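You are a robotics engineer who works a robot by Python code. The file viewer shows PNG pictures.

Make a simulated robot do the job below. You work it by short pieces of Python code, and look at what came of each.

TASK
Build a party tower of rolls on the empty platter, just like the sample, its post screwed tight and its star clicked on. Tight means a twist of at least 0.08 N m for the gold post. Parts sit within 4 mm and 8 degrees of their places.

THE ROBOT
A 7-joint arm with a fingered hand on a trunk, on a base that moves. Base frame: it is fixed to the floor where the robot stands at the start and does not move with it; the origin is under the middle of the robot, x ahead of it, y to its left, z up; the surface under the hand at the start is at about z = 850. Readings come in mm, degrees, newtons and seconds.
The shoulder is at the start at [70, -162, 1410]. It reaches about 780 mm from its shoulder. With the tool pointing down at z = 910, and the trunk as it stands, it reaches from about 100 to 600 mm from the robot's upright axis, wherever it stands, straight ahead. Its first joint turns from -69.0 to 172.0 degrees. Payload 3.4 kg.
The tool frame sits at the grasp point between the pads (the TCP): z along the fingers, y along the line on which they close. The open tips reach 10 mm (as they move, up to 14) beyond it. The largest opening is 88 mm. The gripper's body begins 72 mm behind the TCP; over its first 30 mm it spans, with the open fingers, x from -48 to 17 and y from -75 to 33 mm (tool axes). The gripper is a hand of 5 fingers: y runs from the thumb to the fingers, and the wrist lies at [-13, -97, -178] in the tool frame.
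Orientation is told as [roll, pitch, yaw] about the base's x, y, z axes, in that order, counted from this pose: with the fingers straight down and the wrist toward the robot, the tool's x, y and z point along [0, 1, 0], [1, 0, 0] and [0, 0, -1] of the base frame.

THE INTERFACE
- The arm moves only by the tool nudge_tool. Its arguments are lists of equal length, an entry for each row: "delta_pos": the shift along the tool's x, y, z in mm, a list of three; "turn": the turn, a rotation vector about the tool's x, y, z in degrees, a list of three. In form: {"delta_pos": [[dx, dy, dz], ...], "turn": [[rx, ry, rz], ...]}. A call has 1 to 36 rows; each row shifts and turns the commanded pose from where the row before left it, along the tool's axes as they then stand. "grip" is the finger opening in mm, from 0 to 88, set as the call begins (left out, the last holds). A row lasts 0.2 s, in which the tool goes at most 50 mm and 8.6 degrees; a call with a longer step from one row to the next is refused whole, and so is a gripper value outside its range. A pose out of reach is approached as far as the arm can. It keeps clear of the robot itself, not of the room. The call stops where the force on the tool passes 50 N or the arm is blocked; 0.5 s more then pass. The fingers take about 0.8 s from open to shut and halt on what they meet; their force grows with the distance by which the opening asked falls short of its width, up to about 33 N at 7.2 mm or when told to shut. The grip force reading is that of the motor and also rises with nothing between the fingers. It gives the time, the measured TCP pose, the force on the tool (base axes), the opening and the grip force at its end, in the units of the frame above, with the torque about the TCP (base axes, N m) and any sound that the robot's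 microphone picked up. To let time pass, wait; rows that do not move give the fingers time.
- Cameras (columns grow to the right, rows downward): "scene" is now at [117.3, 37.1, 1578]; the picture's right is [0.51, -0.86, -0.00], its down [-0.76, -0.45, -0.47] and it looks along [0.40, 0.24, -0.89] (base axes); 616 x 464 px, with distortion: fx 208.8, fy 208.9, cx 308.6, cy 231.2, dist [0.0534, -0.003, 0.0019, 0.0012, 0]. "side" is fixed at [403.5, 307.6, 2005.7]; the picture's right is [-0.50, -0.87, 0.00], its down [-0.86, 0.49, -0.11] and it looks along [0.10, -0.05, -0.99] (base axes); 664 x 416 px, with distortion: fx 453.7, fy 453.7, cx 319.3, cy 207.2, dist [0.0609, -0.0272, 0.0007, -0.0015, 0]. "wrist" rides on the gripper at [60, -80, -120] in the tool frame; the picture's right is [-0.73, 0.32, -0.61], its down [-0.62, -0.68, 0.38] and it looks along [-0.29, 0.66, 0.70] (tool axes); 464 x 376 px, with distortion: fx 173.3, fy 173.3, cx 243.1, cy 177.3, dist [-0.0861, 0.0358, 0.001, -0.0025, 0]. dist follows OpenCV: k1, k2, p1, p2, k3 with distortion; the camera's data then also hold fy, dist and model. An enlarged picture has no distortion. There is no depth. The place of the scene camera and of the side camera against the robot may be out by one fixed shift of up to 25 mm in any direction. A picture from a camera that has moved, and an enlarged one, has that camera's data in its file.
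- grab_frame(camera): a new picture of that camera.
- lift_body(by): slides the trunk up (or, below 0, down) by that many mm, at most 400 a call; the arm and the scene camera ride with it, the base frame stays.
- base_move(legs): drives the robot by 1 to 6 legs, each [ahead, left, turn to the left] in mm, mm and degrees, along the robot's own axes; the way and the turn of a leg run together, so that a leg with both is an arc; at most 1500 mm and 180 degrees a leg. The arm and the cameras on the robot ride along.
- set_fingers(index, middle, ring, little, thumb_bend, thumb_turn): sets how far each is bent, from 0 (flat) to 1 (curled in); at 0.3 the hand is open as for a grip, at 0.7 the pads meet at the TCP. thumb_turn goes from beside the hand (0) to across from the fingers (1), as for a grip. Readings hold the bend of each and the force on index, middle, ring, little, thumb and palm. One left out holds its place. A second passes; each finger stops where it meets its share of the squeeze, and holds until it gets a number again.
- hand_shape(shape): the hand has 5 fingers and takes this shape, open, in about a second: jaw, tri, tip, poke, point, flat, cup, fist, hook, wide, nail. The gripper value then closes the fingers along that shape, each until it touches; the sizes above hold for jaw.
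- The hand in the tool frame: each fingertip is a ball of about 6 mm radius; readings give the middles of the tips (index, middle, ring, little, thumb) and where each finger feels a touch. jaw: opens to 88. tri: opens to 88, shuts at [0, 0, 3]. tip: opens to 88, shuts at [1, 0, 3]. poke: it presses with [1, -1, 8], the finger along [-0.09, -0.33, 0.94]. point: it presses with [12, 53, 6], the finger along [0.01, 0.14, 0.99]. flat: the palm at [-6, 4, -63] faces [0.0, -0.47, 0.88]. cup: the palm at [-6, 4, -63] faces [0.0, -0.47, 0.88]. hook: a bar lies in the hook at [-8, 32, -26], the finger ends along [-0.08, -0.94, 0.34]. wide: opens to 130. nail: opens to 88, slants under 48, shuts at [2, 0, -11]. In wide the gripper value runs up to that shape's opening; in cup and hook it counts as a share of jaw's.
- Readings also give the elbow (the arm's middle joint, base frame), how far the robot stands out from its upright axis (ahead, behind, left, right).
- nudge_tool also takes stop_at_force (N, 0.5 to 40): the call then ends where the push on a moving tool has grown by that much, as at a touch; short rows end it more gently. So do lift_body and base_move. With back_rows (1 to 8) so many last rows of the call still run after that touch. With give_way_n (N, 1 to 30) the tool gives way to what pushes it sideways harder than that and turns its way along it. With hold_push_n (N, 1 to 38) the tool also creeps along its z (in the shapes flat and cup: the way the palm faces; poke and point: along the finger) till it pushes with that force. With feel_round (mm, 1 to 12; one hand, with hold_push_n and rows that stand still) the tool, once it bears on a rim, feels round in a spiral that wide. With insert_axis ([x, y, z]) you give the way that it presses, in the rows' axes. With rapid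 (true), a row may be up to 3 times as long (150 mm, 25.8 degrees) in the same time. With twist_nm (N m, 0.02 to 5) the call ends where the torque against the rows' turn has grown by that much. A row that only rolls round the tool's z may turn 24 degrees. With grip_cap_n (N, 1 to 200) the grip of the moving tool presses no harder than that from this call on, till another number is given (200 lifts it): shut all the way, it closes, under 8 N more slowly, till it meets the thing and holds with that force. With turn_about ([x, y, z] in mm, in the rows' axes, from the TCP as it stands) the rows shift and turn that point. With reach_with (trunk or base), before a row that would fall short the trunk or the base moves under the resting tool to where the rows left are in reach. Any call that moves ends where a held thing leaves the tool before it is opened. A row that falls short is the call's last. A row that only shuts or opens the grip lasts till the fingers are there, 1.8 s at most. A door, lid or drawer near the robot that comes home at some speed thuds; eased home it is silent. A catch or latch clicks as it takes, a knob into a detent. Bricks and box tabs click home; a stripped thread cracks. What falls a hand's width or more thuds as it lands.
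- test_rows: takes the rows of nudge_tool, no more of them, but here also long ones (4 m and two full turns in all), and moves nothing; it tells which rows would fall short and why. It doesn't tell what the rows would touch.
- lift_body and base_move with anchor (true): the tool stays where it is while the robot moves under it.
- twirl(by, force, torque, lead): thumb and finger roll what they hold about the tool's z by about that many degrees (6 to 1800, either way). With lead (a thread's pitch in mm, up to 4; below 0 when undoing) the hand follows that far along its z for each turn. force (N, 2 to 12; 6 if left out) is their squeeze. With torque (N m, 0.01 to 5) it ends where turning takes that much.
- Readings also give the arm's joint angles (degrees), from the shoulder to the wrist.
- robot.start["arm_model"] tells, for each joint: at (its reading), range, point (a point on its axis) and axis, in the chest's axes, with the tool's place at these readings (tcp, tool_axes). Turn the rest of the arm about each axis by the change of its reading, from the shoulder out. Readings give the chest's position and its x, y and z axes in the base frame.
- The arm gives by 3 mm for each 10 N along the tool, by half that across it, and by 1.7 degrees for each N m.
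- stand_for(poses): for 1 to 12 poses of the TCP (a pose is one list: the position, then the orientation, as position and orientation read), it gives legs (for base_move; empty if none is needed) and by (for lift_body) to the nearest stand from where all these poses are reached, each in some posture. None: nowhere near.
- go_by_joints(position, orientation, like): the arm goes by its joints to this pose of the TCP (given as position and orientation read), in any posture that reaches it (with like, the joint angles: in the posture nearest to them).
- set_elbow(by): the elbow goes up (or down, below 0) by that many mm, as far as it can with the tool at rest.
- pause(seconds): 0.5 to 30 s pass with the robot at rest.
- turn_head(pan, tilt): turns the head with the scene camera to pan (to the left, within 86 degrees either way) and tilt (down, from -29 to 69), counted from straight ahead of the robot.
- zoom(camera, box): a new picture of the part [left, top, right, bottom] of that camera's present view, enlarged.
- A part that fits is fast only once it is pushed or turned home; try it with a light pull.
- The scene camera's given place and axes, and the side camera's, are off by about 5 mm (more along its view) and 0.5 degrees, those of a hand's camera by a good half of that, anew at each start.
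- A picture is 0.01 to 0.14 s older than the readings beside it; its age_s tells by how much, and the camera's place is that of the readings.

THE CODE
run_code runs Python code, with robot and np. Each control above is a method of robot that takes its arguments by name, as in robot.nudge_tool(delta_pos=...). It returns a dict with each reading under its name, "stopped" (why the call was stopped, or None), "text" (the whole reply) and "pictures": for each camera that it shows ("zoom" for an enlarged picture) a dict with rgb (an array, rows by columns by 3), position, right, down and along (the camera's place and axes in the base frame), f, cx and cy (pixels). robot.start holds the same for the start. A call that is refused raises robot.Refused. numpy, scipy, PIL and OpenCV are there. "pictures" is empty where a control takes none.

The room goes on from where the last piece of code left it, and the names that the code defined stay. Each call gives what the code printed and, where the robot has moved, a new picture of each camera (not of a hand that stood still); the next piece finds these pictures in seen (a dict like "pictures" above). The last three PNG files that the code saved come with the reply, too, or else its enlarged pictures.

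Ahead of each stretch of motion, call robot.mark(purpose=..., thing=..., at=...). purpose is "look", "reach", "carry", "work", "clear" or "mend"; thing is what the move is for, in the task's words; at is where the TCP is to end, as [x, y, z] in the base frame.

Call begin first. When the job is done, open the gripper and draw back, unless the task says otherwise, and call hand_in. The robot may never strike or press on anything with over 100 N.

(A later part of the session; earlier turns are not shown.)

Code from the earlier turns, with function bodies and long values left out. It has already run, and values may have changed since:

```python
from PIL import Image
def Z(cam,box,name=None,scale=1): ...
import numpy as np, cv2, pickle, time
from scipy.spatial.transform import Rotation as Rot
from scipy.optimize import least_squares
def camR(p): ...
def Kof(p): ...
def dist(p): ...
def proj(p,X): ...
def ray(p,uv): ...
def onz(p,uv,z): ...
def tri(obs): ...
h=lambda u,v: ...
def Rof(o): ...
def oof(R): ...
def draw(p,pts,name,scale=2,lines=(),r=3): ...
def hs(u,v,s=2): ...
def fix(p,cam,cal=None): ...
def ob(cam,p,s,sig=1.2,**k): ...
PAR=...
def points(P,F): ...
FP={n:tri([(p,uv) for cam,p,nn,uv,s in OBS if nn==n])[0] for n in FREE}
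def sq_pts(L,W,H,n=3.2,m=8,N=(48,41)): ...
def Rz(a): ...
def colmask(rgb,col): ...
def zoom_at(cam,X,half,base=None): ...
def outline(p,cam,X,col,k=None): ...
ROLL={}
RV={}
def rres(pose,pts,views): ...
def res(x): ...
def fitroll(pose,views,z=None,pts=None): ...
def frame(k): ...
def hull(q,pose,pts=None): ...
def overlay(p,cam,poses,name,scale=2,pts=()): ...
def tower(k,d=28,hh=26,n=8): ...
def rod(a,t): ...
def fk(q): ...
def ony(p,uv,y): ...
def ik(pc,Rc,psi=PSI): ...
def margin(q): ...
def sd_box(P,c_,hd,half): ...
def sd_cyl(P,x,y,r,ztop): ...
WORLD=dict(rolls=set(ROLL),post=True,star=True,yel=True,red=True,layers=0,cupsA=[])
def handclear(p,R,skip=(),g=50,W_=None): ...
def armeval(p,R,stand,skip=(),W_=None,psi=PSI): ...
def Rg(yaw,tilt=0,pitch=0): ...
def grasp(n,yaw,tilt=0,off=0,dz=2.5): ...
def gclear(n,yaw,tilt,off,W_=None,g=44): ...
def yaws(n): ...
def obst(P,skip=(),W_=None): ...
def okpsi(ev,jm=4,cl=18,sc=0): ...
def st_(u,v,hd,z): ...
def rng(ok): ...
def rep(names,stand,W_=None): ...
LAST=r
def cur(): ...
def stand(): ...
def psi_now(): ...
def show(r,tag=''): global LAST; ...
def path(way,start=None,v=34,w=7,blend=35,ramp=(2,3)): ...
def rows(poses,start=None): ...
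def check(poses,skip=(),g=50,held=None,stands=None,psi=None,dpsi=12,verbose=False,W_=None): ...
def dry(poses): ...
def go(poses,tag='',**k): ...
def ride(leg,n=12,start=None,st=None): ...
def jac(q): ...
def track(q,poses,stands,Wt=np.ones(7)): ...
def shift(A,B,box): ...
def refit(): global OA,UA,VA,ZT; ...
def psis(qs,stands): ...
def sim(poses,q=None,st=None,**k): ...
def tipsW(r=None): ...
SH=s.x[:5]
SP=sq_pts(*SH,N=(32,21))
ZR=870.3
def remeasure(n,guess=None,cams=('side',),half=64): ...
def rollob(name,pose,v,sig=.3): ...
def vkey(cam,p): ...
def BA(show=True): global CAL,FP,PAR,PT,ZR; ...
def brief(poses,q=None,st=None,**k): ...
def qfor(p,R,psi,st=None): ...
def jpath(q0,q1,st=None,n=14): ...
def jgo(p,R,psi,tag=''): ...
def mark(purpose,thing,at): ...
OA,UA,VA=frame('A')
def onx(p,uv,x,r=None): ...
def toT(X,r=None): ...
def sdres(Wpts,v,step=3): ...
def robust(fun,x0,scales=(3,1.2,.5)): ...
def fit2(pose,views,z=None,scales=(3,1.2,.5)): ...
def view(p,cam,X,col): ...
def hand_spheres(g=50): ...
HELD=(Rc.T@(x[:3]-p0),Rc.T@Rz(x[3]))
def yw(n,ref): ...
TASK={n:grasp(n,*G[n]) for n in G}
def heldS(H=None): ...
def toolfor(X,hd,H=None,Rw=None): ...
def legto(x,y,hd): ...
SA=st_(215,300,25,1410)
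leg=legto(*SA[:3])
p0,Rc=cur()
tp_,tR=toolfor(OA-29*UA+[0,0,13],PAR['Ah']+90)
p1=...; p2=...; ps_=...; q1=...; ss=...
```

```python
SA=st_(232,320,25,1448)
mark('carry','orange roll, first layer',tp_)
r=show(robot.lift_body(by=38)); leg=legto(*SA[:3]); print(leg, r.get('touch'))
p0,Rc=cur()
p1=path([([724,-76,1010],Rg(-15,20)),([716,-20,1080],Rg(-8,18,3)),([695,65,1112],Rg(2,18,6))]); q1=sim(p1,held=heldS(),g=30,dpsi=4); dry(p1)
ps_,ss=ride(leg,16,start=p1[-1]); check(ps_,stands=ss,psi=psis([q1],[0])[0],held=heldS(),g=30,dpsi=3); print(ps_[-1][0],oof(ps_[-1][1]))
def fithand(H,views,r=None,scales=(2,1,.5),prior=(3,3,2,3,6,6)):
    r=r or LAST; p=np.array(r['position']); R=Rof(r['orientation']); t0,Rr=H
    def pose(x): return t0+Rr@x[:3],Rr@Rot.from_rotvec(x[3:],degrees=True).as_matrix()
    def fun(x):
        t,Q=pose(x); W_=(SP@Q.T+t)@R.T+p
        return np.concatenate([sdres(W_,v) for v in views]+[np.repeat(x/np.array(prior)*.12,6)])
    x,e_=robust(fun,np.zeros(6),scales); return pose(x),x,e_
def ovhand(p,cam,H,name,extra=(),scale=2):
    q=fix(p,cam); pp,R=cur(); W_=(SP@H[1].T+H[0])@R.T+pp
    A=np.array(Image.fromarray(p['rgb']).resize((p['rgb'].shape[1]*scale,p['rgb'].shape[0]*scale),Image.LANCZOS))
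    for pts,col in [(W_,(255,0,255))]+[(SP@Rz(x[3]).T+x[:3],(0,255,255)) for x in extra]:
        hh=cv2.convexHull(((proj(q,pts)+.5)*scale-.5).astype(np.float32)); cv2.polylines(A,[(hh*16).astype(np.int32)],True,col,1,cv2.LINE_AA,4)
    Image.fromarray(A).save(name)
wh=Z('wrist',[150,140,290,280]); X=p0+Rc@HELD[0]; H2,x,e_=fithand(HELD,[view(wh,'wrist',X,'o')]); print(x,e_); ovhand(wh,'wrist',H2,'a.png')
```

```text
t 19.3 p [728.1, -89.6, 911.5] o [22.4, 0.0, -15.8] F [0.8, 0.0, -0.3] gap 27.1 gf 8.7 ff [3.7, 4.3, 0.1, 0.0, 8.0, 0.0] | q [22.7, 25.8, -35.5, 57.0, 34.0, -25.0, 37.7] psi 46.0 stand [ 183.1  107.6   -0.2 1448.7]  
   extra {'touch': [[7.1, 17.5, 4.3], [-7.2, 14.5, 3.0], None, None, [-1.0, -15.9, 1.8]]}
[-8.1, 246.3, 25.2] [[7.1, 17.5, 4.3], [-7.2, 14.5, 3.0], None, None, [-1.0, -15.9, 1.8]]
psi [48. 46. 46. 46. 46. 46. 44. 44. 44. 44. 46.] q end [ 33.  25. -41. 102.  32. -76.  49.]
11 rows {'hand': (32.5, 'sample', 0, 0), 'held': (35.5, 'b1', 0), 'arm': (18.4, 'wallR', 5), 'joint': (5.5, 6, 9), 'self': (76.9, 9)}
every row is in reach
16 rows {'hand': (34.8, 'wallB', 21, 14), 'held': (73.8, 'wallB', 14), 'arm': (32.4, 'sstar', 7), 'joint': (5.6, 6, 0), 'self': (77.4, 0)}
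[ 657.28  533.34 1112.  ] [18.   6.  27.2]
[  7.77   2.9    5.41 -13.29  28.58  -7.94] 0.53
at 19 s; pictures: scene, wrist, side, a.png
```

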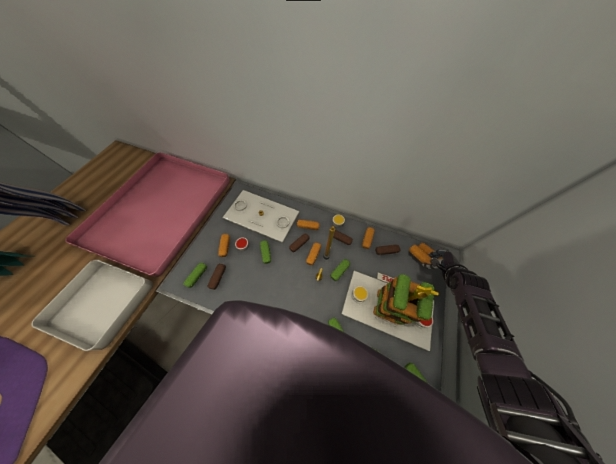

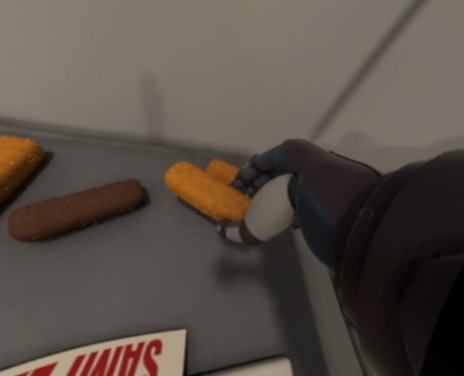

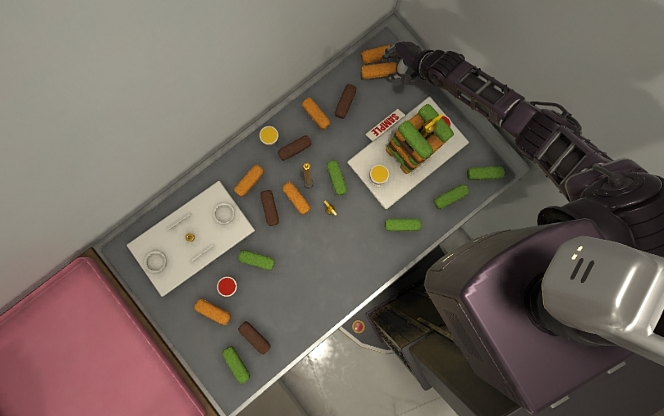

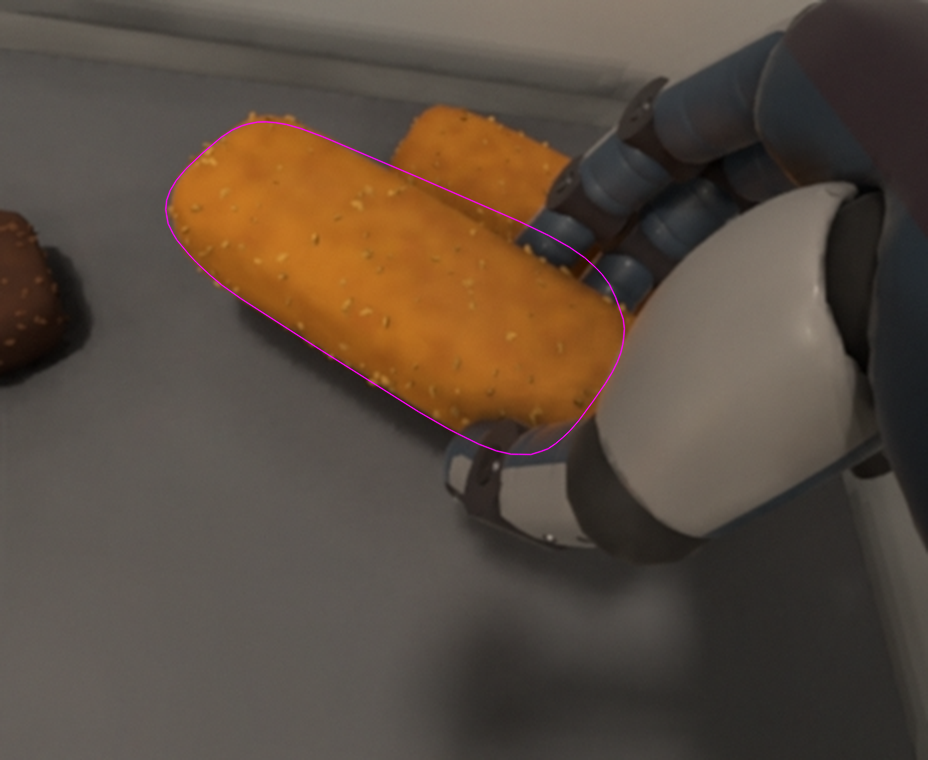

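```python
r=go(p1)
ps_,ss=ride(leg,16); w=check(ps_,stands=ss,held=heldS(),g=30,dpsi=3)
if not r['stopped'] and w['arm'][0]>22 and w['hand'][0]>22:
    r=show(robot.base_move(legs=[leg])); print(r['robot x, y, heading'],SA)
```

```text
t 21.9 p [695.2, 67.1, 1112.7] o [17.9, 6.1, 2.0] F [-0.2, 0.1, -0.6] gap 26.9 gf 8.4 ff [3.7, 4.3, 0.0, 0.0, 7.9, 0.1] | q [37.3, 29.2, -48.0, 102.3, 34.2, -72.8, 54.7] psi 53.0 stand [ 182.7  109.1   -0.2 1448.8]  
   extra {'touch': [[7.4, 17.5, 2.2], [-7.4, 15.4, 3.7], None, None, [-0.9, -16.2, 1.9]], "joints allow a turn about the tool's z of": [110.0, -110.0]}
16 rows {'hand': (34.5, 'wallB', 21, 14), 'held': (73.5, 'wallB', 14), 'arm': (32.3, 'wallR', 0), 'joint': (8.6, 6, 0), 'self': (82.3, 0)}
 t 24.5 p [604.9, 523.5, 1113.5] o [17.8, 6.0, 27.4] F [0.4, -0.5, -0.7] gap 26.9 gf 8.9 ff [3.7, 4.0, 0.1, 0.1, 7.6, 0.0] | q [37.3, 29.3, -48.0, 102.5, 34.0, -72.9, 54.7] psi 51.0 stand [ 124.2  343.3   25.  1450.2]  
   extra {'touch': [[6.8, 16.7, 3.2], [-6.4, 14.9, 3.1], None, None, [0.3, -16.1, 2.2]]}
[124.3, 345.2, 25.0] (np.float64(176.00302568122083), np.float64(353.9024370515913), 25, 1448)
at 24 s; pictures: scene, wrist, side
```

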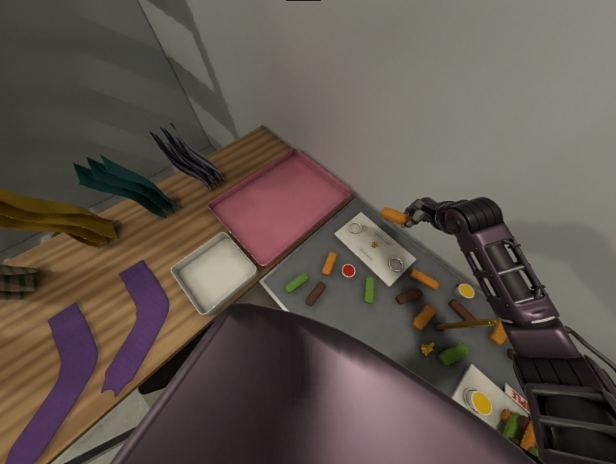

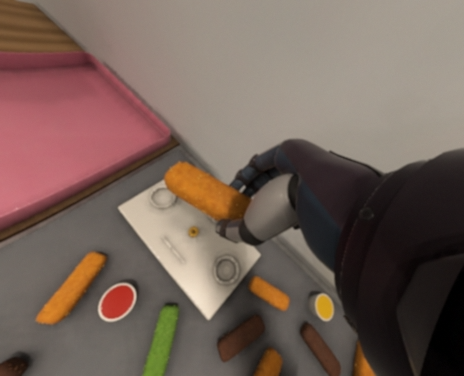

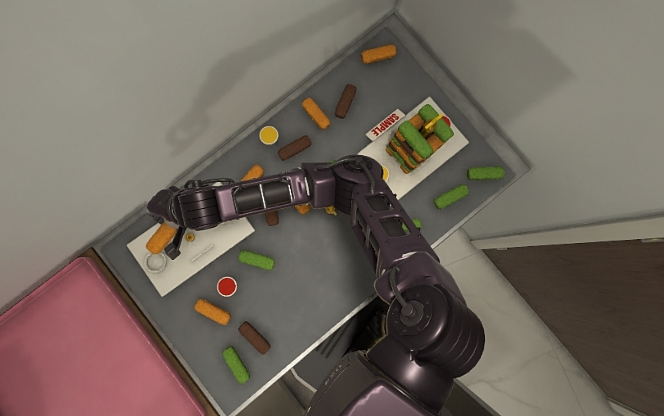

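```python
PA=[PT[k] for k in PT if k[0]=='A' and k not in('A_yel','A_red')]
wi=Z('wrist',[95,180,275,330]); overlay(wi,'wrist',[],'a.png',3,PA+[FP['red']])
si=Z('scene',[325,195,445,295]); overlay(si,'scene',[],'b.png',2,PA+[FP['red']]+list(tipsW()))
p0,Rc=cur(); X=p0+Rc@HELD[0]
wh=Z('wrist',[150,140,290,280]); sh=zoom_at('side',X,60); ch=zoom_at('scene',X,60)
vs=[view(wh,'wrist',X,'o'),view(sh,'side',X,'o'),view(ch,'scene',X,'o')]
for v in ([vs[0]],vs[1:],vs): H2,x,e_=fithand(HELD,v); print(x,e_)
ovhand(sh,'side',H2,'c.png')
```

```text
[ 6.75 -3.15 -8.29 -2.09 16.09 -5.94] 0.68
[-3.24  1.45  0.89  7.82  1.46  2.87] 0.68
[-3.38  1.33  0.69  7.97  2.91  1.2 ] 0.58
at 24 s; pictures: a.png, b.png, c.png
```

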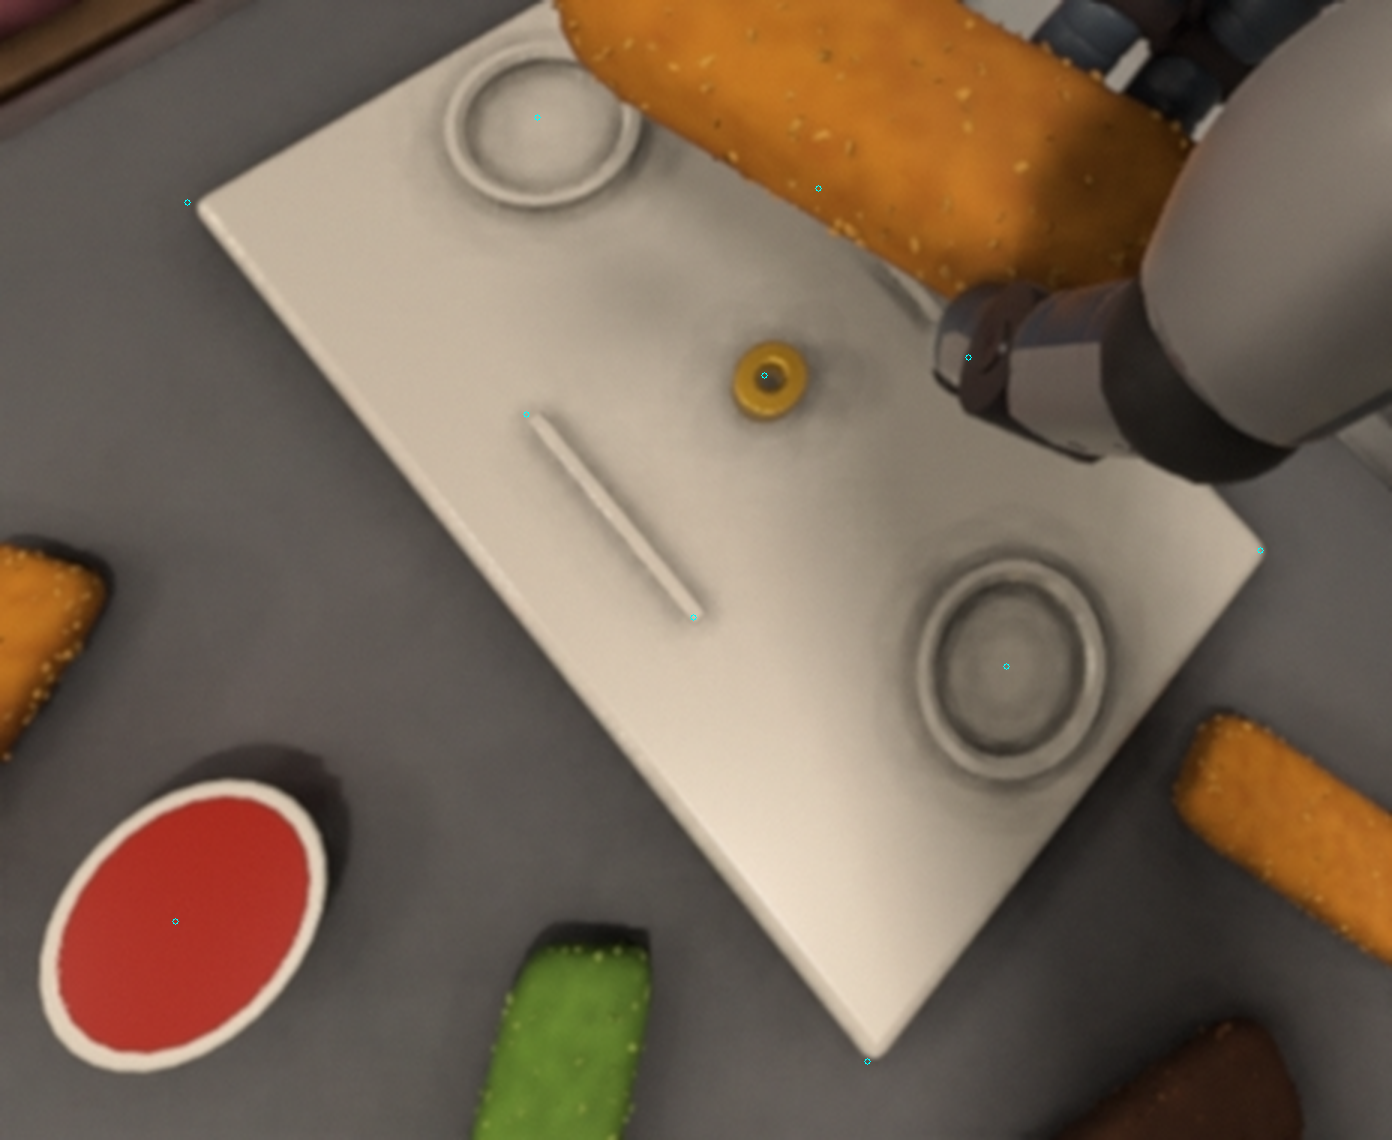

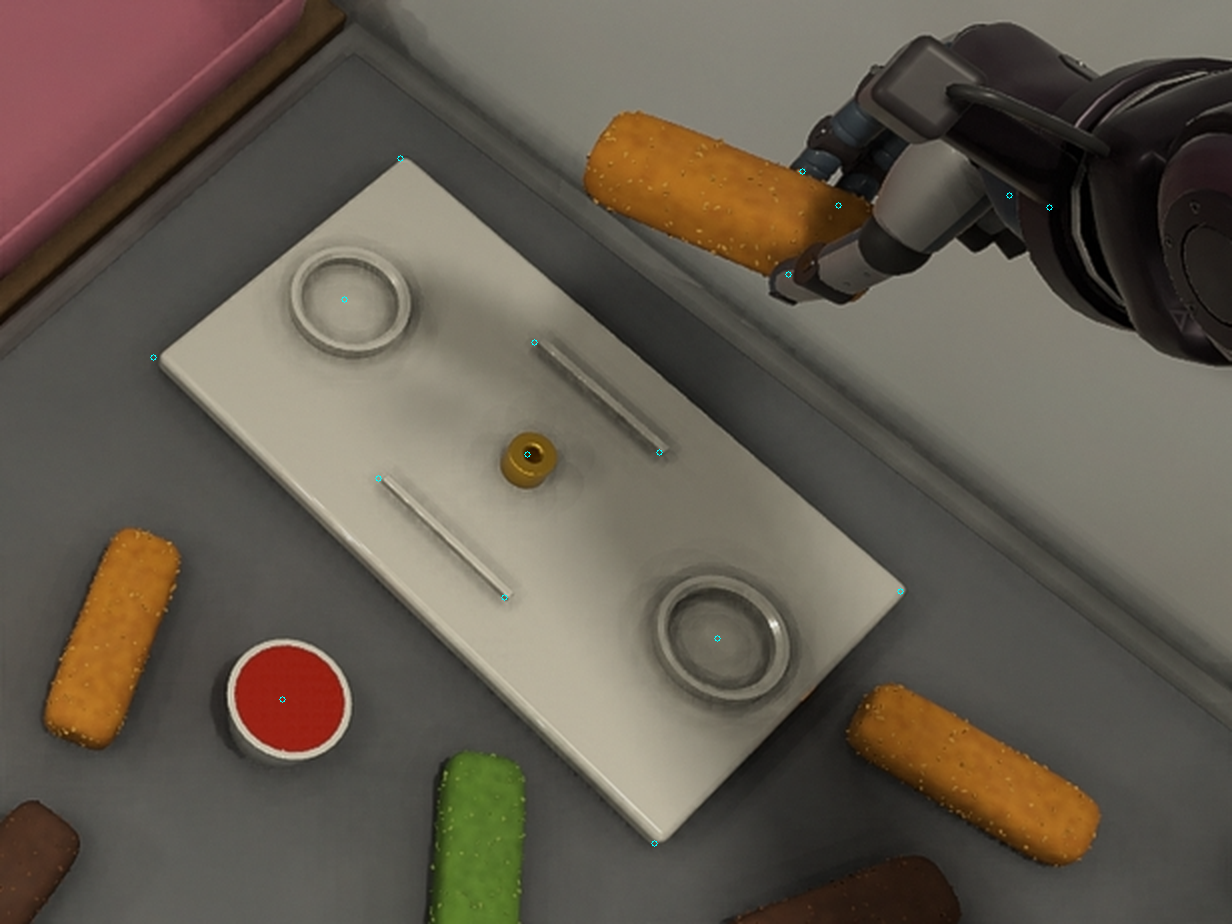

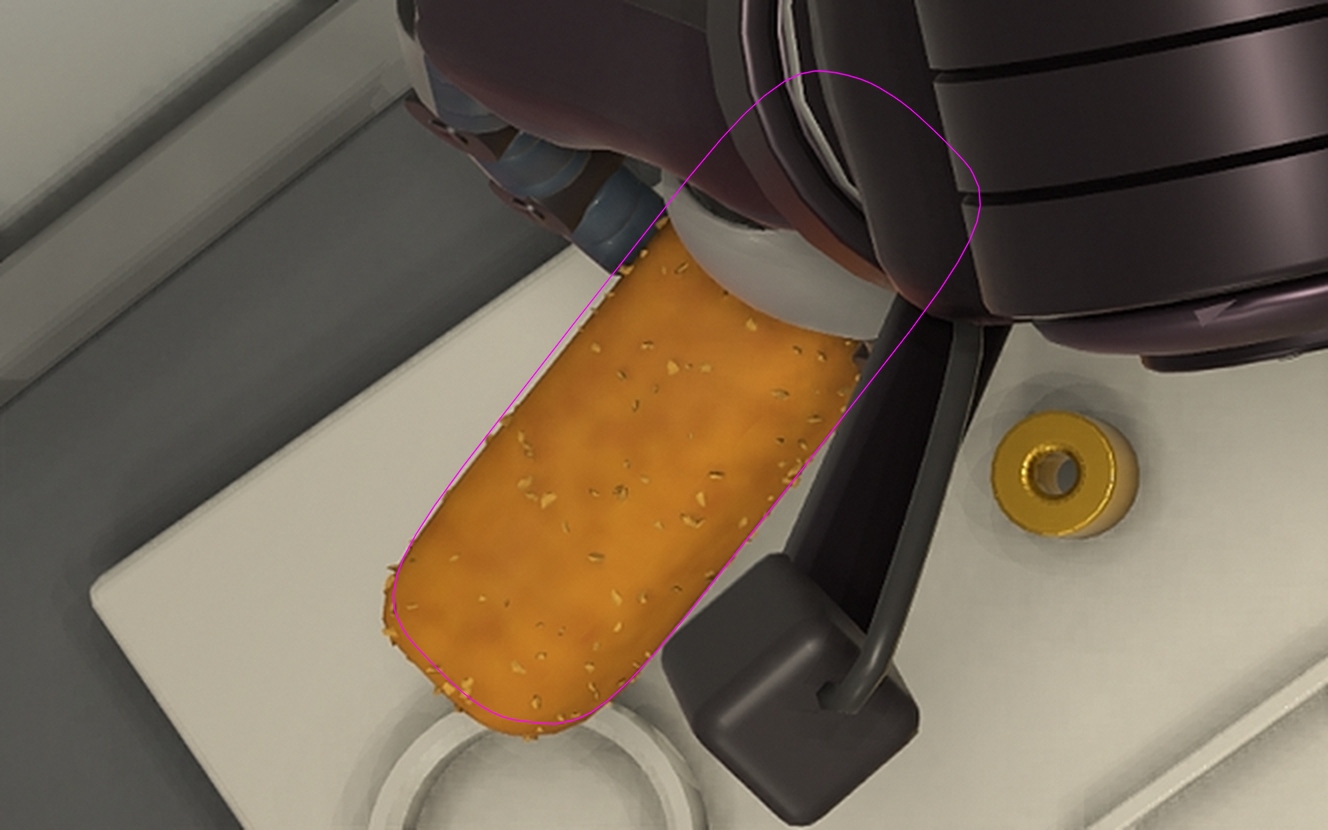

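```python
ob('wrist',wi,3,sig=1,A_NL=(197,205),A_NR=(875,1057),A_FR=(1264,553),A_ringL=(543,124),A_ringR=(1011,668),A_sock=(770,380),A_ribNL=(533,417),A_ribNR=(699,615),red=(185,922))
ob('scene',si,2,A_FL=(404,158),A_NL=(160,358),A_NR=(660,842),A_FR=(904,591),A_ringL=(350,299),A_ringR=(722,636),A_sock=(532,455),A_ribFL=(539,342),A_ribFR=(664,452),A_ribNL=(384,479),A_ribNR=(510,596),red=(288,697))
ob('side',sh,2,A_sock=(1053,473),A_FL=(90,592))
BA(); ZT=ZR-13; OA,UA,VA=frame('A')
for n in WORLD['rolls']: ROLL[n],_=fitroll(ROLL[n],RV[n],ZR)
def irls(fun,sig,scales=(2,1,.5,.4),neff=25):
    x=np.zeros(len(sig)); sig=np.array(sig,float)
    for fs in scales:
        for it in range(3):
            r=fun(x); J=np.array([(fun(x+d_)-r)/.05 for d_ in np.eye(len(x))*.05]).T
            w=1/(1+(r/fs)**2)**2*neff/len(r)/.3**2
            x=x-np.linalg.solve(J.T@(J*w[:,None])+np.diag(1/sig**2),J.T@(w*r)+x/sig**2)
    return x,round(float(np.mean(np.abs(fun(x))<.6)),2)
def fithand(H,views,r=None,sig=(.7,1,.7,2,5,4),scales=(2,1,.5,.4)):
    r=r or LAST; p=np.array(r['position']); R=Rof(r['orientation']); t0,Rr=H; piv=np.array([0,0,3.])
    def pose(x):
        D=Rr@Rot.from_rotvec(x[3:],degrees=True).as_matrix()@Rr.T; return piv+D@(t0-piv)+Rr@x[:3],D@Rr
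    def fun(x):
        t,Q=pose(x); W_=(SP@Q.T+t)@R.T+p; return np.concatenate([sdres(W_,v) for v in views])
    x,e_=irls(fun,sig,scales,25*len(views)); return pose(x),x,e_
for v in ([vs[0]],vs[1:],vs): H2,x,e_=fithand(HELD,v); print(x,e_,H2[0])
ovhand(sh,'side',H2,'c.png'); ovhand(wh,'wrist',H2,'b.png')
```

```text
{'side': array([-0.28, -0.16,  0.04, -1.47, -0.6 , -5.97]), 'scene': array([ 0.1 , -0.35,  0.2 , -2.14, -0.29,  4.45]), 'wrist': array([ 0.36, -0.08,  0.11,  5.18,  2.61, -1.45]), 'shift': array([-5.88, -3.7 ,  7.1 ])}
Ax 605.9(0.8), Ay 554.5(0.7), Ah 6.3(0.1), Bx 523.0(0.6), By -34.4(0.5), Bh 9.0(0.1), z0 868.3(1.4), a 138.8(0.2), b 78.7(0.2), ring 102.1(0.3), hring 8.7(0.5), rib 49.3(0.2), ribl 34.7(0.2), hrib 4.6(0.4), hsock 15.6(0.6), hdip 32.9(0.9), px 579.8(0.7), py 229.5(0.6), pz 1095.8(1.4), psh 1083.1(1.5), phz 875.8(1.9), zdip 890.6(1.5), zr 869.9(1.4)
{'red': array([453.1 , 530.13, 890.57]), 'yel': array([734.14, 257.58, 890.62]), 'sign': array([619.85,  36.68, 861.72]), 'star': array([496.05, 216.66, 911.97]), 'sR': array([ 526.87,  -56.68, 1130.14]), 'sL': array([ 518.69,  -12.41, 1130.91]), 'sT': array([ 521.96,  -33.87, 1148.94]), 'signR': array([637.6 , -71.82, 861.77]), 'signN': array([609.9 , -76.41, 873.97])}
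{('scene', 117, 37, 1578): array([-0.01, -0.  , -0.01,  0.  ,  0.03,  0.08]), ('scene', 122, 136, 1578): array([ 0.01, -0.05, -0.01,  0.13,  0.03, -0.08]), ('scene', 123, 137, 1578): array([-0.01,  0.  ,  0.01, -0.  , -0.06,  0.03]), ('scene', 213, 429, 1617): array([ 0.  ,  0.02, -0.  , -0.08,  0.02, -0.05]), ('scene', 254, 148, 1578): array([ 0.  ,  0.02,  0.01, -0.07, -0.03,  0.04]), ('wrist', 407, -68, 1144): array([ 0.02, -0.05,  0.02,  0.46,  0.06,  0.08]), ('wrist', 496, -94, 1175): array([-0.  ,  0.  , -0.02,  0.17,  0.07,  0.01]), ('wrist', 537, 511, 1253): array([-0.01,  0.01, -0.01, -0.01, -0.13, -0.17]), ('wrist', 628, -84, 1175): array([ 0.01, -0.02,  0.01,  0.16,  0.09,  0.05]), ('wrist', 629, -75, 1040): array([-0.03,  0.03, -0.01, -0.53, -0.54,  0.21]), ('wrist', 664, -55, 1042): array([ 0.03,  0.03,  0.02, -0.2 ,  0.47, -0.2 ])}
scene B_red [-0.54 -2.61]
scene B_ribNR [-0.16  1.93]
wrist B_yel [2.65 0.81]
wrist T3_1 [-2.85  0.67]
[ 0.13 -0.09 -0.41  0.47  7.09 -1.72] 0.74 [19.43  4.05 17.06]
[-2.03 -0.18 -0.03  2.68  3.73  0.59] 0.62 [18.51  2.81 14.75]
[-2.09 -0.22 -0.06  3.41  3.84  0.44] 0.63 [18.41  2.86 14.78]
at 24 s; pictures: c.png, b.png
```

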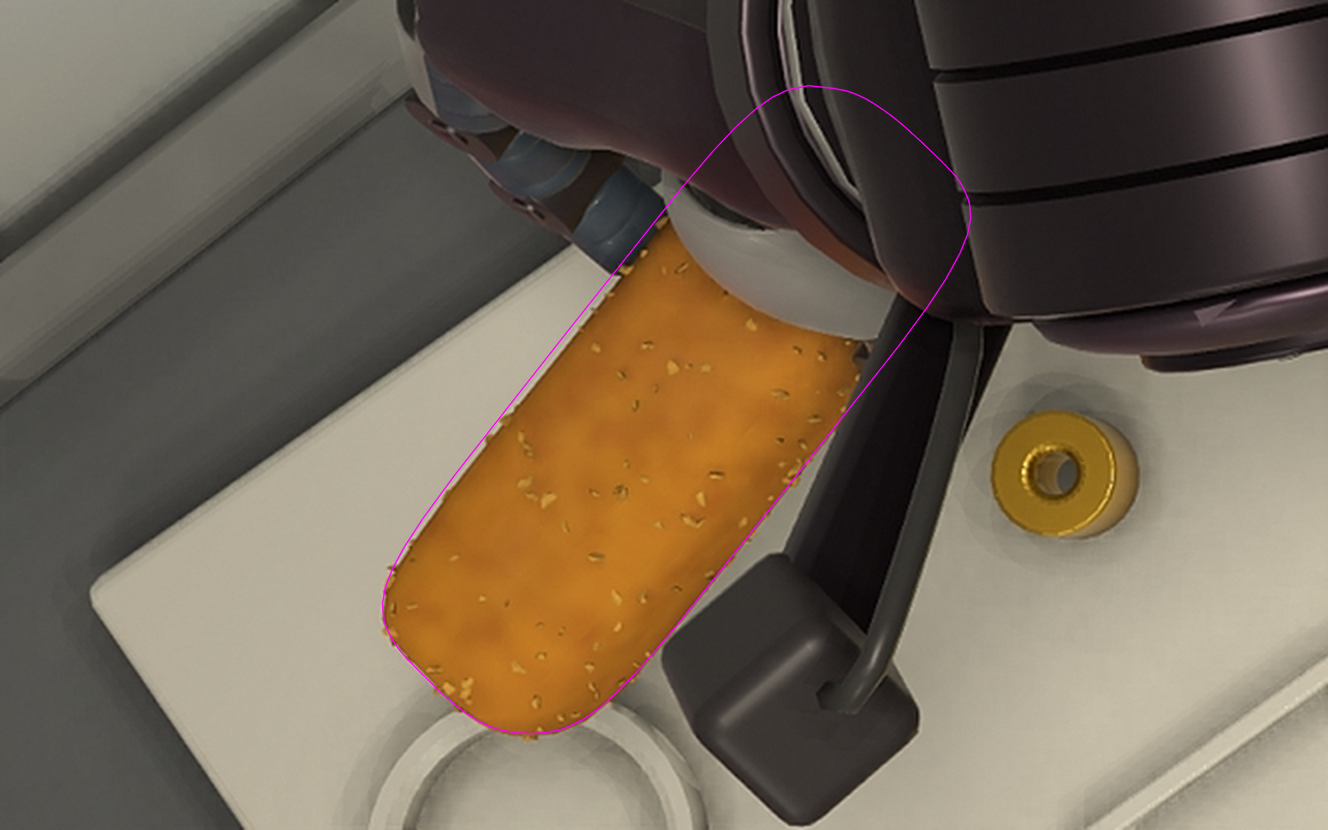

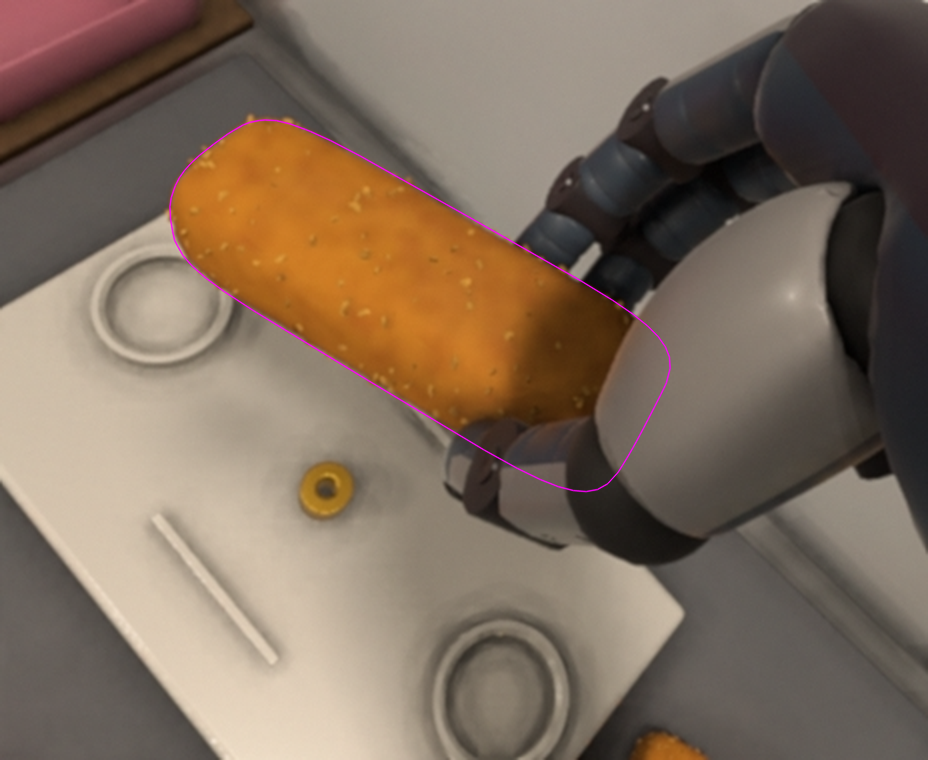

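```python
nm=['o3','o4','o5','o6','g1','g2','g5','g6','b3','b4']
def rs(x):
    pts=sq_pts(*x,N=(32,21)); return np.concatenate([sdres(pts@Rz(ROLL[n][3]).T+ROLL[n][:3],v,8) for n in nm for v in RV[n]])
s=least_squares(rs,SH,loss='soft_l1',f_scale=.3,diff_step=1e-3,max_nfev=12); print(SH,s.x,s.fun.std()); SPH=SP.copy(); SP2=sq_pts(*s.x,N=(32,21))
_fr=fitroll
def fitroll(pose,views,z=None): return _fr(pose,views,z,SPH)
SP=SP2
for v in ([vs[0]],vs[1:],vs): H2,x,e_=fithand(HELD,v); print(x,e_,H2[0])
TASK['cupR']=(OA-102*VA+[0,0,25],Rg(70)); TASK['g5b']=grasp('g5',yw('g5',0))
rep(['L1','L1b','L2','L3_0','o6','o4','g5','g5b','g6','g2','g3','g4','b4','red','cupR','cupL','yel'],stand())
```

```text
[90.78 32.15 26.64  2.96  5.7 ] [90.24 31.3  25.19  3.    6.46] 0.23946443983898372
[-0.62  0.03  0.11 -0.47  6.07 -0.79] 0.77 [19.25  3.51 15.97]
[-2.37  0.66  0.81 -2.26  3.57  0.92] 0.76 [18.64  2.05 13.84]
[-2.43  0.52  0.71 -2.52  3.64  0.89] 0.76 [18.5   2.21 13.93]
   L1 ok -20..119 | joints -20..119 clear -20..119 self -20..119 | best 84 [ 38.  20. -91.  63.  -6. -32. 117.] 92 post
   L1b ok 8..119 | joints -20..119 clear -20..119 self 8..119 | best 100 [  49.   -6. -109.   23.   29.  -39.   98.] 159 table
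   L2 far
   L3_0 ok -12..119 | joints -16..119 clear -20..119 self -12..119 | best 116 [  63.    4. -125.   68.   30.  -61.  123.] 187 post
   o6 ok -12..119 | joints -20..119 clear -20..119 self -12..119 | best 76 [ 39.   4. -89.  48.  92. -35. -73.] 145 table
   o4 ok -20..119 | joints -20..119 clear -20..119 self -20..119 | best 8 [ 11.   5.  -4.  62. -12. -38.  13.] 57 post
   g5 ok 28..119 | joints 24..119 clear -20..119 self -20..119 | best 112 [  51.   24. -115.   61.  133.  -33. -108.] 60 post
   g5b ok -20..-16 | joints -20..-16 clear -20..119 self -20..119 | best -20 [ -1. -18. -11.  68. -58. -74. 100.] 145 table
   g6 ok -20..116 | joints -20..119 clear -20..119 self -20..119 | best 56 [ 21.   5. -90.  74.   8. -35.  24.] 145 table
   g2 ok 44..119 | joints 8..119 clear -20..119 self 44..119 | best 112 [-42.  48. -33.  98. -35. -57. 133.] 145 table
   g3 ok -20..119 | joints -20..119 clear -20..119 self -20..119 | best 60 [-42.  14.  45.  68.  94. -31. -72.] 148 table
   g4 ok -20..119 | joints -20..119 clear -20..119 self -20..119 | best 8 [-19.  19.  89.  46.  59. -45. -68.] 106 wallR
   b4 ok -16..119 | joints -20..119 clear -20..119 self -16..119 | best 68 [ 25.  18. -91.  83.  28. -30.  -2.] 141 post
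   red ok -20..119 | joints -20..119 clear -20..119 self -20..119 | best 76 [ 32.  22. -89.  79.   8. -32.  46.] 116 post
   cupR ok -20..119 | joints -20..119 clear -20..119 self -20..119 | best 12 [ 17.   7.  -8.  58.  41. -50. -57.] 57 post
   cupL far
   yel far
at 24 s; pictures: none, as the robot has not moved
```

```python
def legto(x,y,hd):
    x0,y0,h0,_=stand(); dh=hd-h0; d_=Rz(h0+dh/2).T@np.array([x-x0,y-y0,0]); k=1 if abs(dh)<.1 else np.radians(dh/2)/np.sin(np.radians(dh/2))
    return [round(float(d_[0]*k),1),round(float(d_[1]*k),1),round(float(dh),1)]
def ride(leg,n=12,start=None,st=None):
    x,y,hd,z=st or stand(); p,R=start or cur(); lp=Rz(hd).T@(p-[x,y,z]); lR=Rz(hd).T@R; ps=[];ss=[]
    for t in np.linspace(0,1,n):
        dh=leg[2]*t; k=1 if abs(dh)<.1 else np.sin(np.radians(dh/2))/np.radians(dh/2)
        o=np.array([x,y,z])+Rz(hd+dh/2)@np.array([leg[0],leg[1],0])*t*k; ps.append((o+Rz(hd+dh)@lp,Rz(hd+dh)@lR)); ss.append((o[0],o[1],hd+dh,z))
    return ps,ss
HELD=H2; PITCH=25.15; DD=29.0
def slot(l,sg):
    return np.r_[OA+sg*DD*(UA if l%2==1 else VA)+[0,0,(l-.5)*PITCH],PAR['Ah']+(90 if l%2==1 else 0)]
leg=legto(*SA[:3]); leg[2]=0; print(leg)
ps_,ss=ride(leg); check(ps_,stands=ss,held=heldS(),g=30,dpsi=3)
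T=slot(1,-1); tp_,tR=toolfor(T[:3],T[3]); print(tp_,oof(tR))
mark('carry','orange roll, first layer',tp_)
r=show(robot.base_move(legs=[leg]))
p2=path([(tp_+[0,0,60],tR),(tp_+[0,0,18],tR)],v=36); sim(p2,held=heldS(),g=30); 
if dry(p2): r=go(p2)
def handviews(col,cams=('wrist','side','scene'),H=None):
    p0,Rc=cur(); H=H or HELD; X=p0+Rc@H[0]; vs=[]
    for cam in cams:
        p=Z('wrist',[150,135,300,290]) if cam=='wrist' else zoom_at(cam,X,75)
        try: vs.append(view(p,cam,X+Rc@H[1][:,0]*(15*np.sign(H[1][0,0])),col))
        except Exception as ex: print(cam,'no outline')
    return vs
def heldpose(H=None):
    p0,Rc=cur(); t,Q=H or HELD; R=Rc@Q; X=p0+Rc@t; return X,Rot.from_matrix(R).as_euler('xyz',degrees=True)
vs=handviews('o')
for v in ([vs[0]],vs[1:],vs):
    H2,x,e_=fithand(HELD,v); X,an=heldpose(H2); print(x,e_,'err',(X-T[:3])@np.c_[UA,VA,[0,0,1]],an-[0,0,T[3]])
for v,nm_ in zip(vs,'abc'): ovhand(v[1],v[0],H2,nm_+'.png',[T])
```

```text
[51.4, -12.3, 0]
12 rows {'hand': (35.6, 'wallB', 21, 11), 'held': (74.3, 'wallB', 11), 'arm': (93.8, 'post', 11), 'joint': (7.7, 6, 0), 'self': (80.9, 0)}
[580.5  528.71 885.24] [26.36  1.9  13.81]
 t 26.2 p [656.5, 535.7, 1114.5] o [17.7, 5.8, 27.3] F [-0.2, 0.5, -0.1] gap 26.9 gf 9.1 ff [3.7, 3.8, 0.0, 0.0, 7.6, 0.0] | q [37.3, 29.2, -48.0, 102.6, 34.0, -73.0, 54.8] psi 53.0 stand [ 173.1  355.3   25.  1449.3]  
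   extra {'touch': [[7.0, 17.0, 3.0], [-7.3, 14.8, 3.3], None, None, [-0.1, -15.4, 2.0]]}
psi [52. 52. 50. 48. 46. 42. 40. 40. 40.] q end [ 10.  18. -46.  79.  -3. -35.  74.]
9 rows {'hand': (40.4, 'wallB', 21, 0), 'held': (25.5, 'table', 8), 'arm': (75.9, 'post', 4), 'joint': (9.7, 6, 0), 'self': (62.6, 8)}
every row is in reach
 t 28.3 p [579.3, 528.3, 901.9] o [26.5, 2.1, 13.9] F [0.7, -0.8, -1.1] gap 26.7 gf 8.9 ff [3.5, 4.2, 0.0, 0.1, 7.7, 0.0] | q [9.9, 18.0, -46.7, 79.5, -3.0, -35.5, 75.3] psi 40.0 stand [ 173.6  355.4   25.  1448.9]  
   extra {'touch': [[7.9, 16.8, 2.6], [-7.0, 15.5, 2.6], None, None, [-1.3, -15.9, 1.8]], "joints allow a turn about the tool's z of": [70.0, -100.0]}
[ 0.28 -2.32  0.66 -0.23  2.19  0.58] 0.67 err [ 0.82 -0.07 16.54] [-0.    2.08  0.67]
[-1.05 -0.22  0.76 -0.43 -1.52  1.68] 0.63 err [-1.69 -1.31 18.03] [-0.24 -1.63  1.77]
[-1.17 -0.34  0.88 -0.5  -1.83  1.98] 0.52 err [-1.67 -1.43 18.27] [-0.31 -1.94  2.07]
at 28 s; pictures: scene, wrist, side, a.png, b.png, c.png
```

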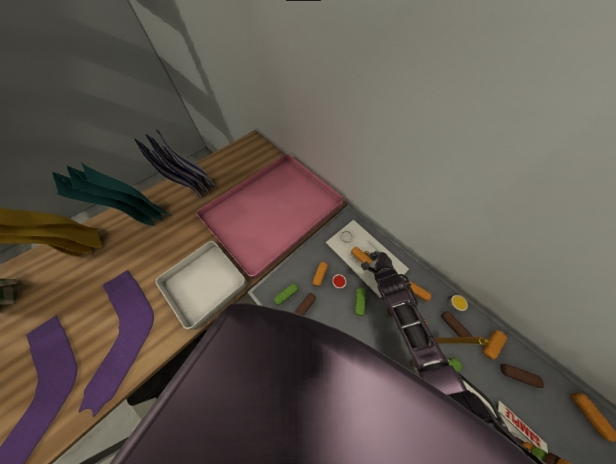

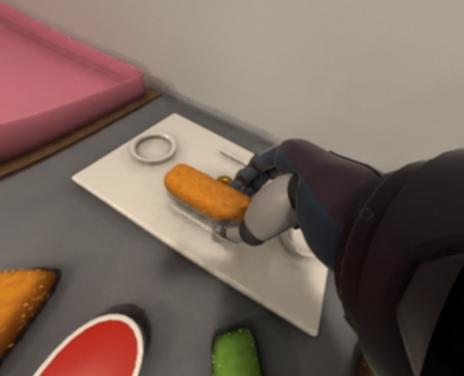

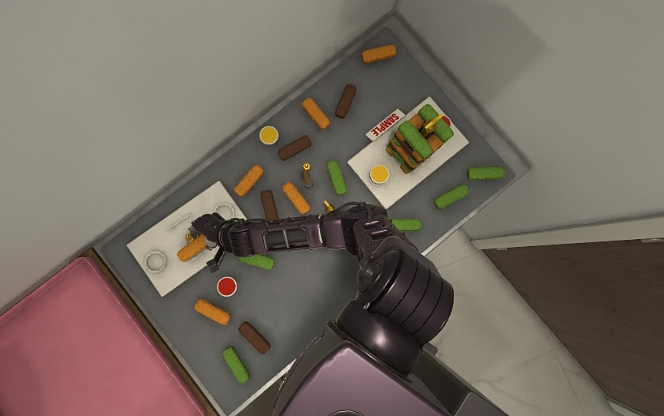

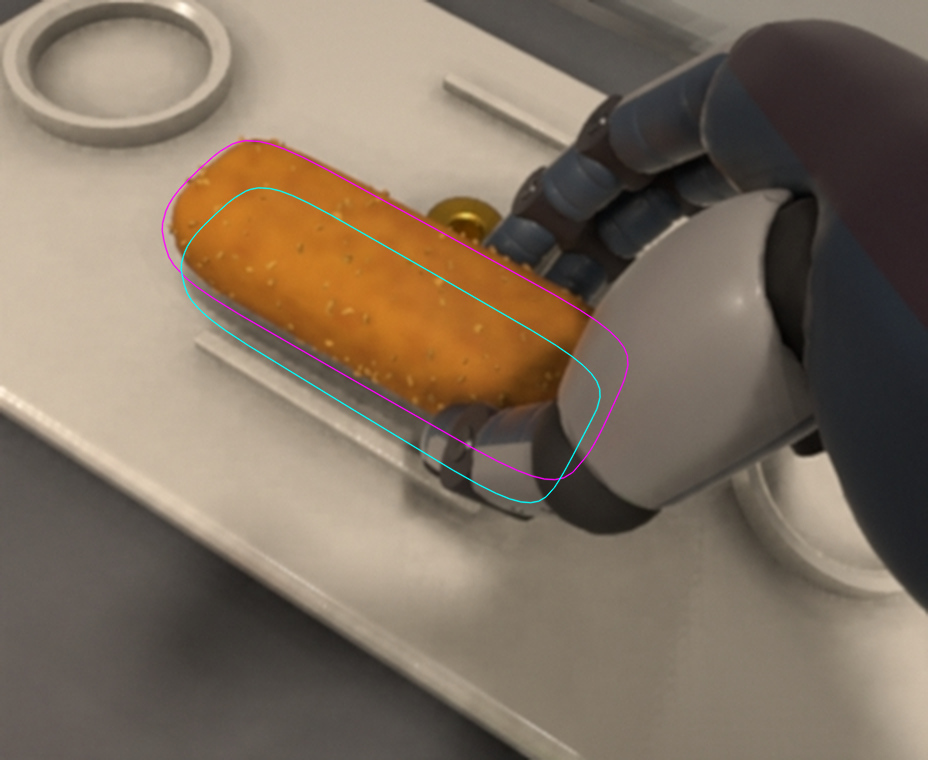

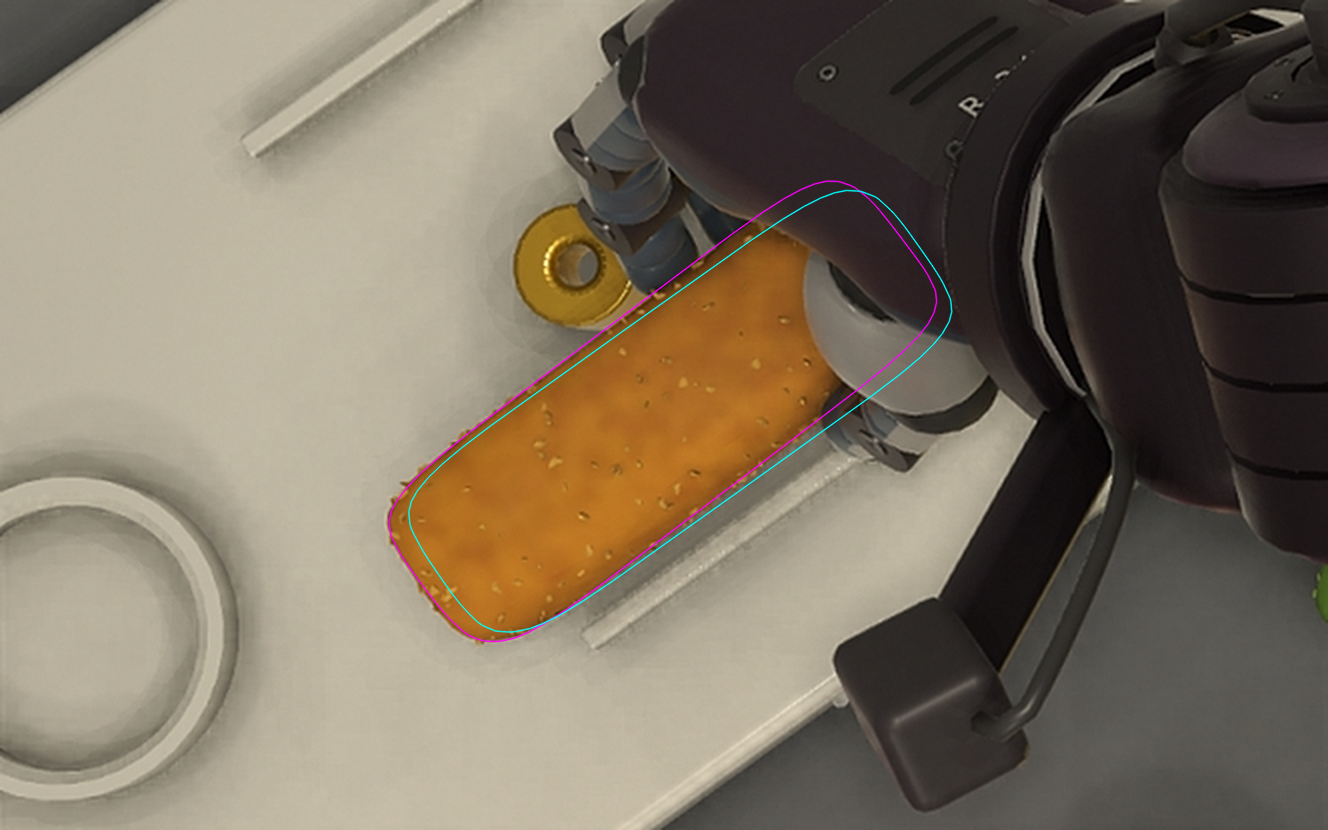

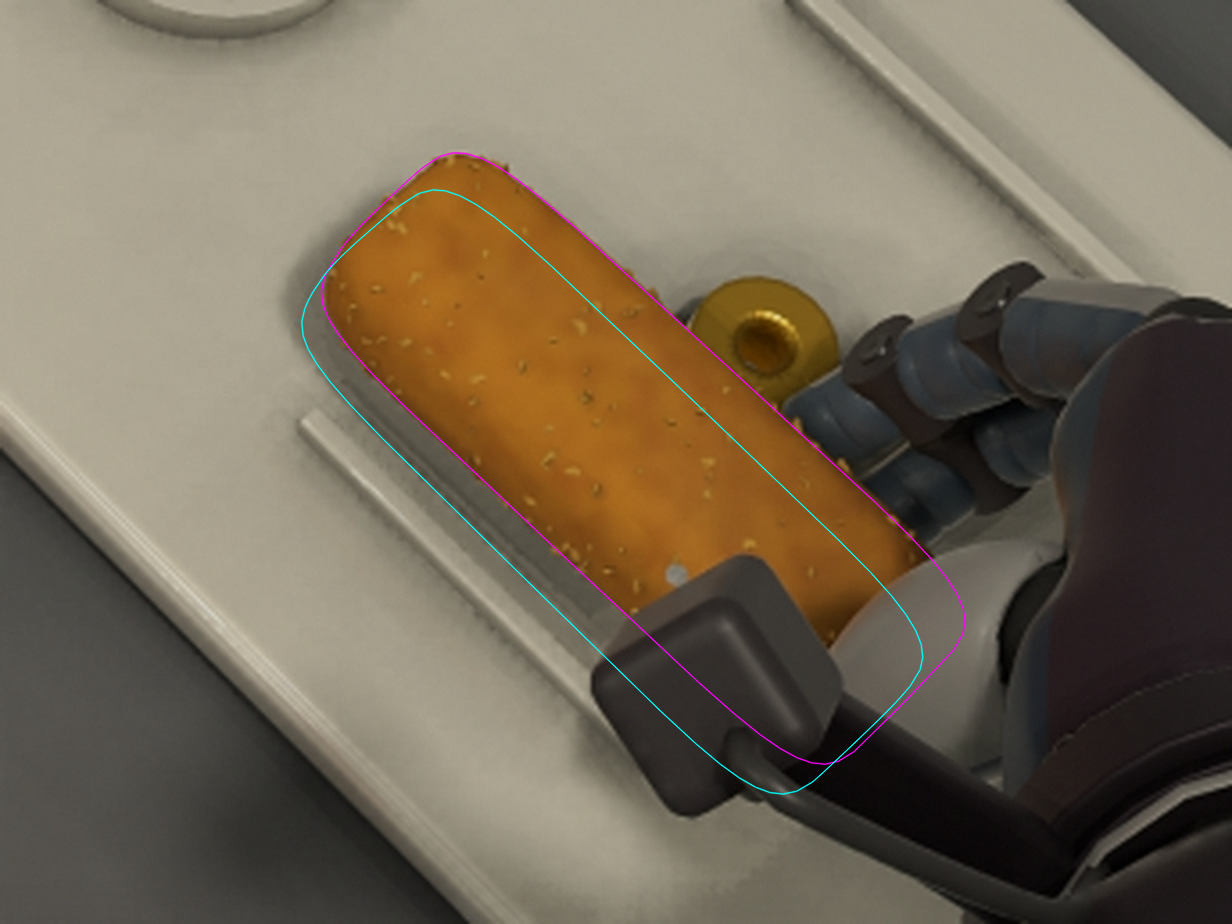

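```python
wj=Z('wrist',[62,100,262,250]); overlay(wj,'wrist',[],'a.png',3,[PT[k] for k in PT if k[0]=='A' and k not in('A_yel','A_red')])
wk=Z('wrist',[262,230,352,345]); overlay(wk,'wrist',[],'b.png',2,[PT['A_NR']])
vs0=vs
```

```text
at 28 s; pictures: a.png, b.png
```

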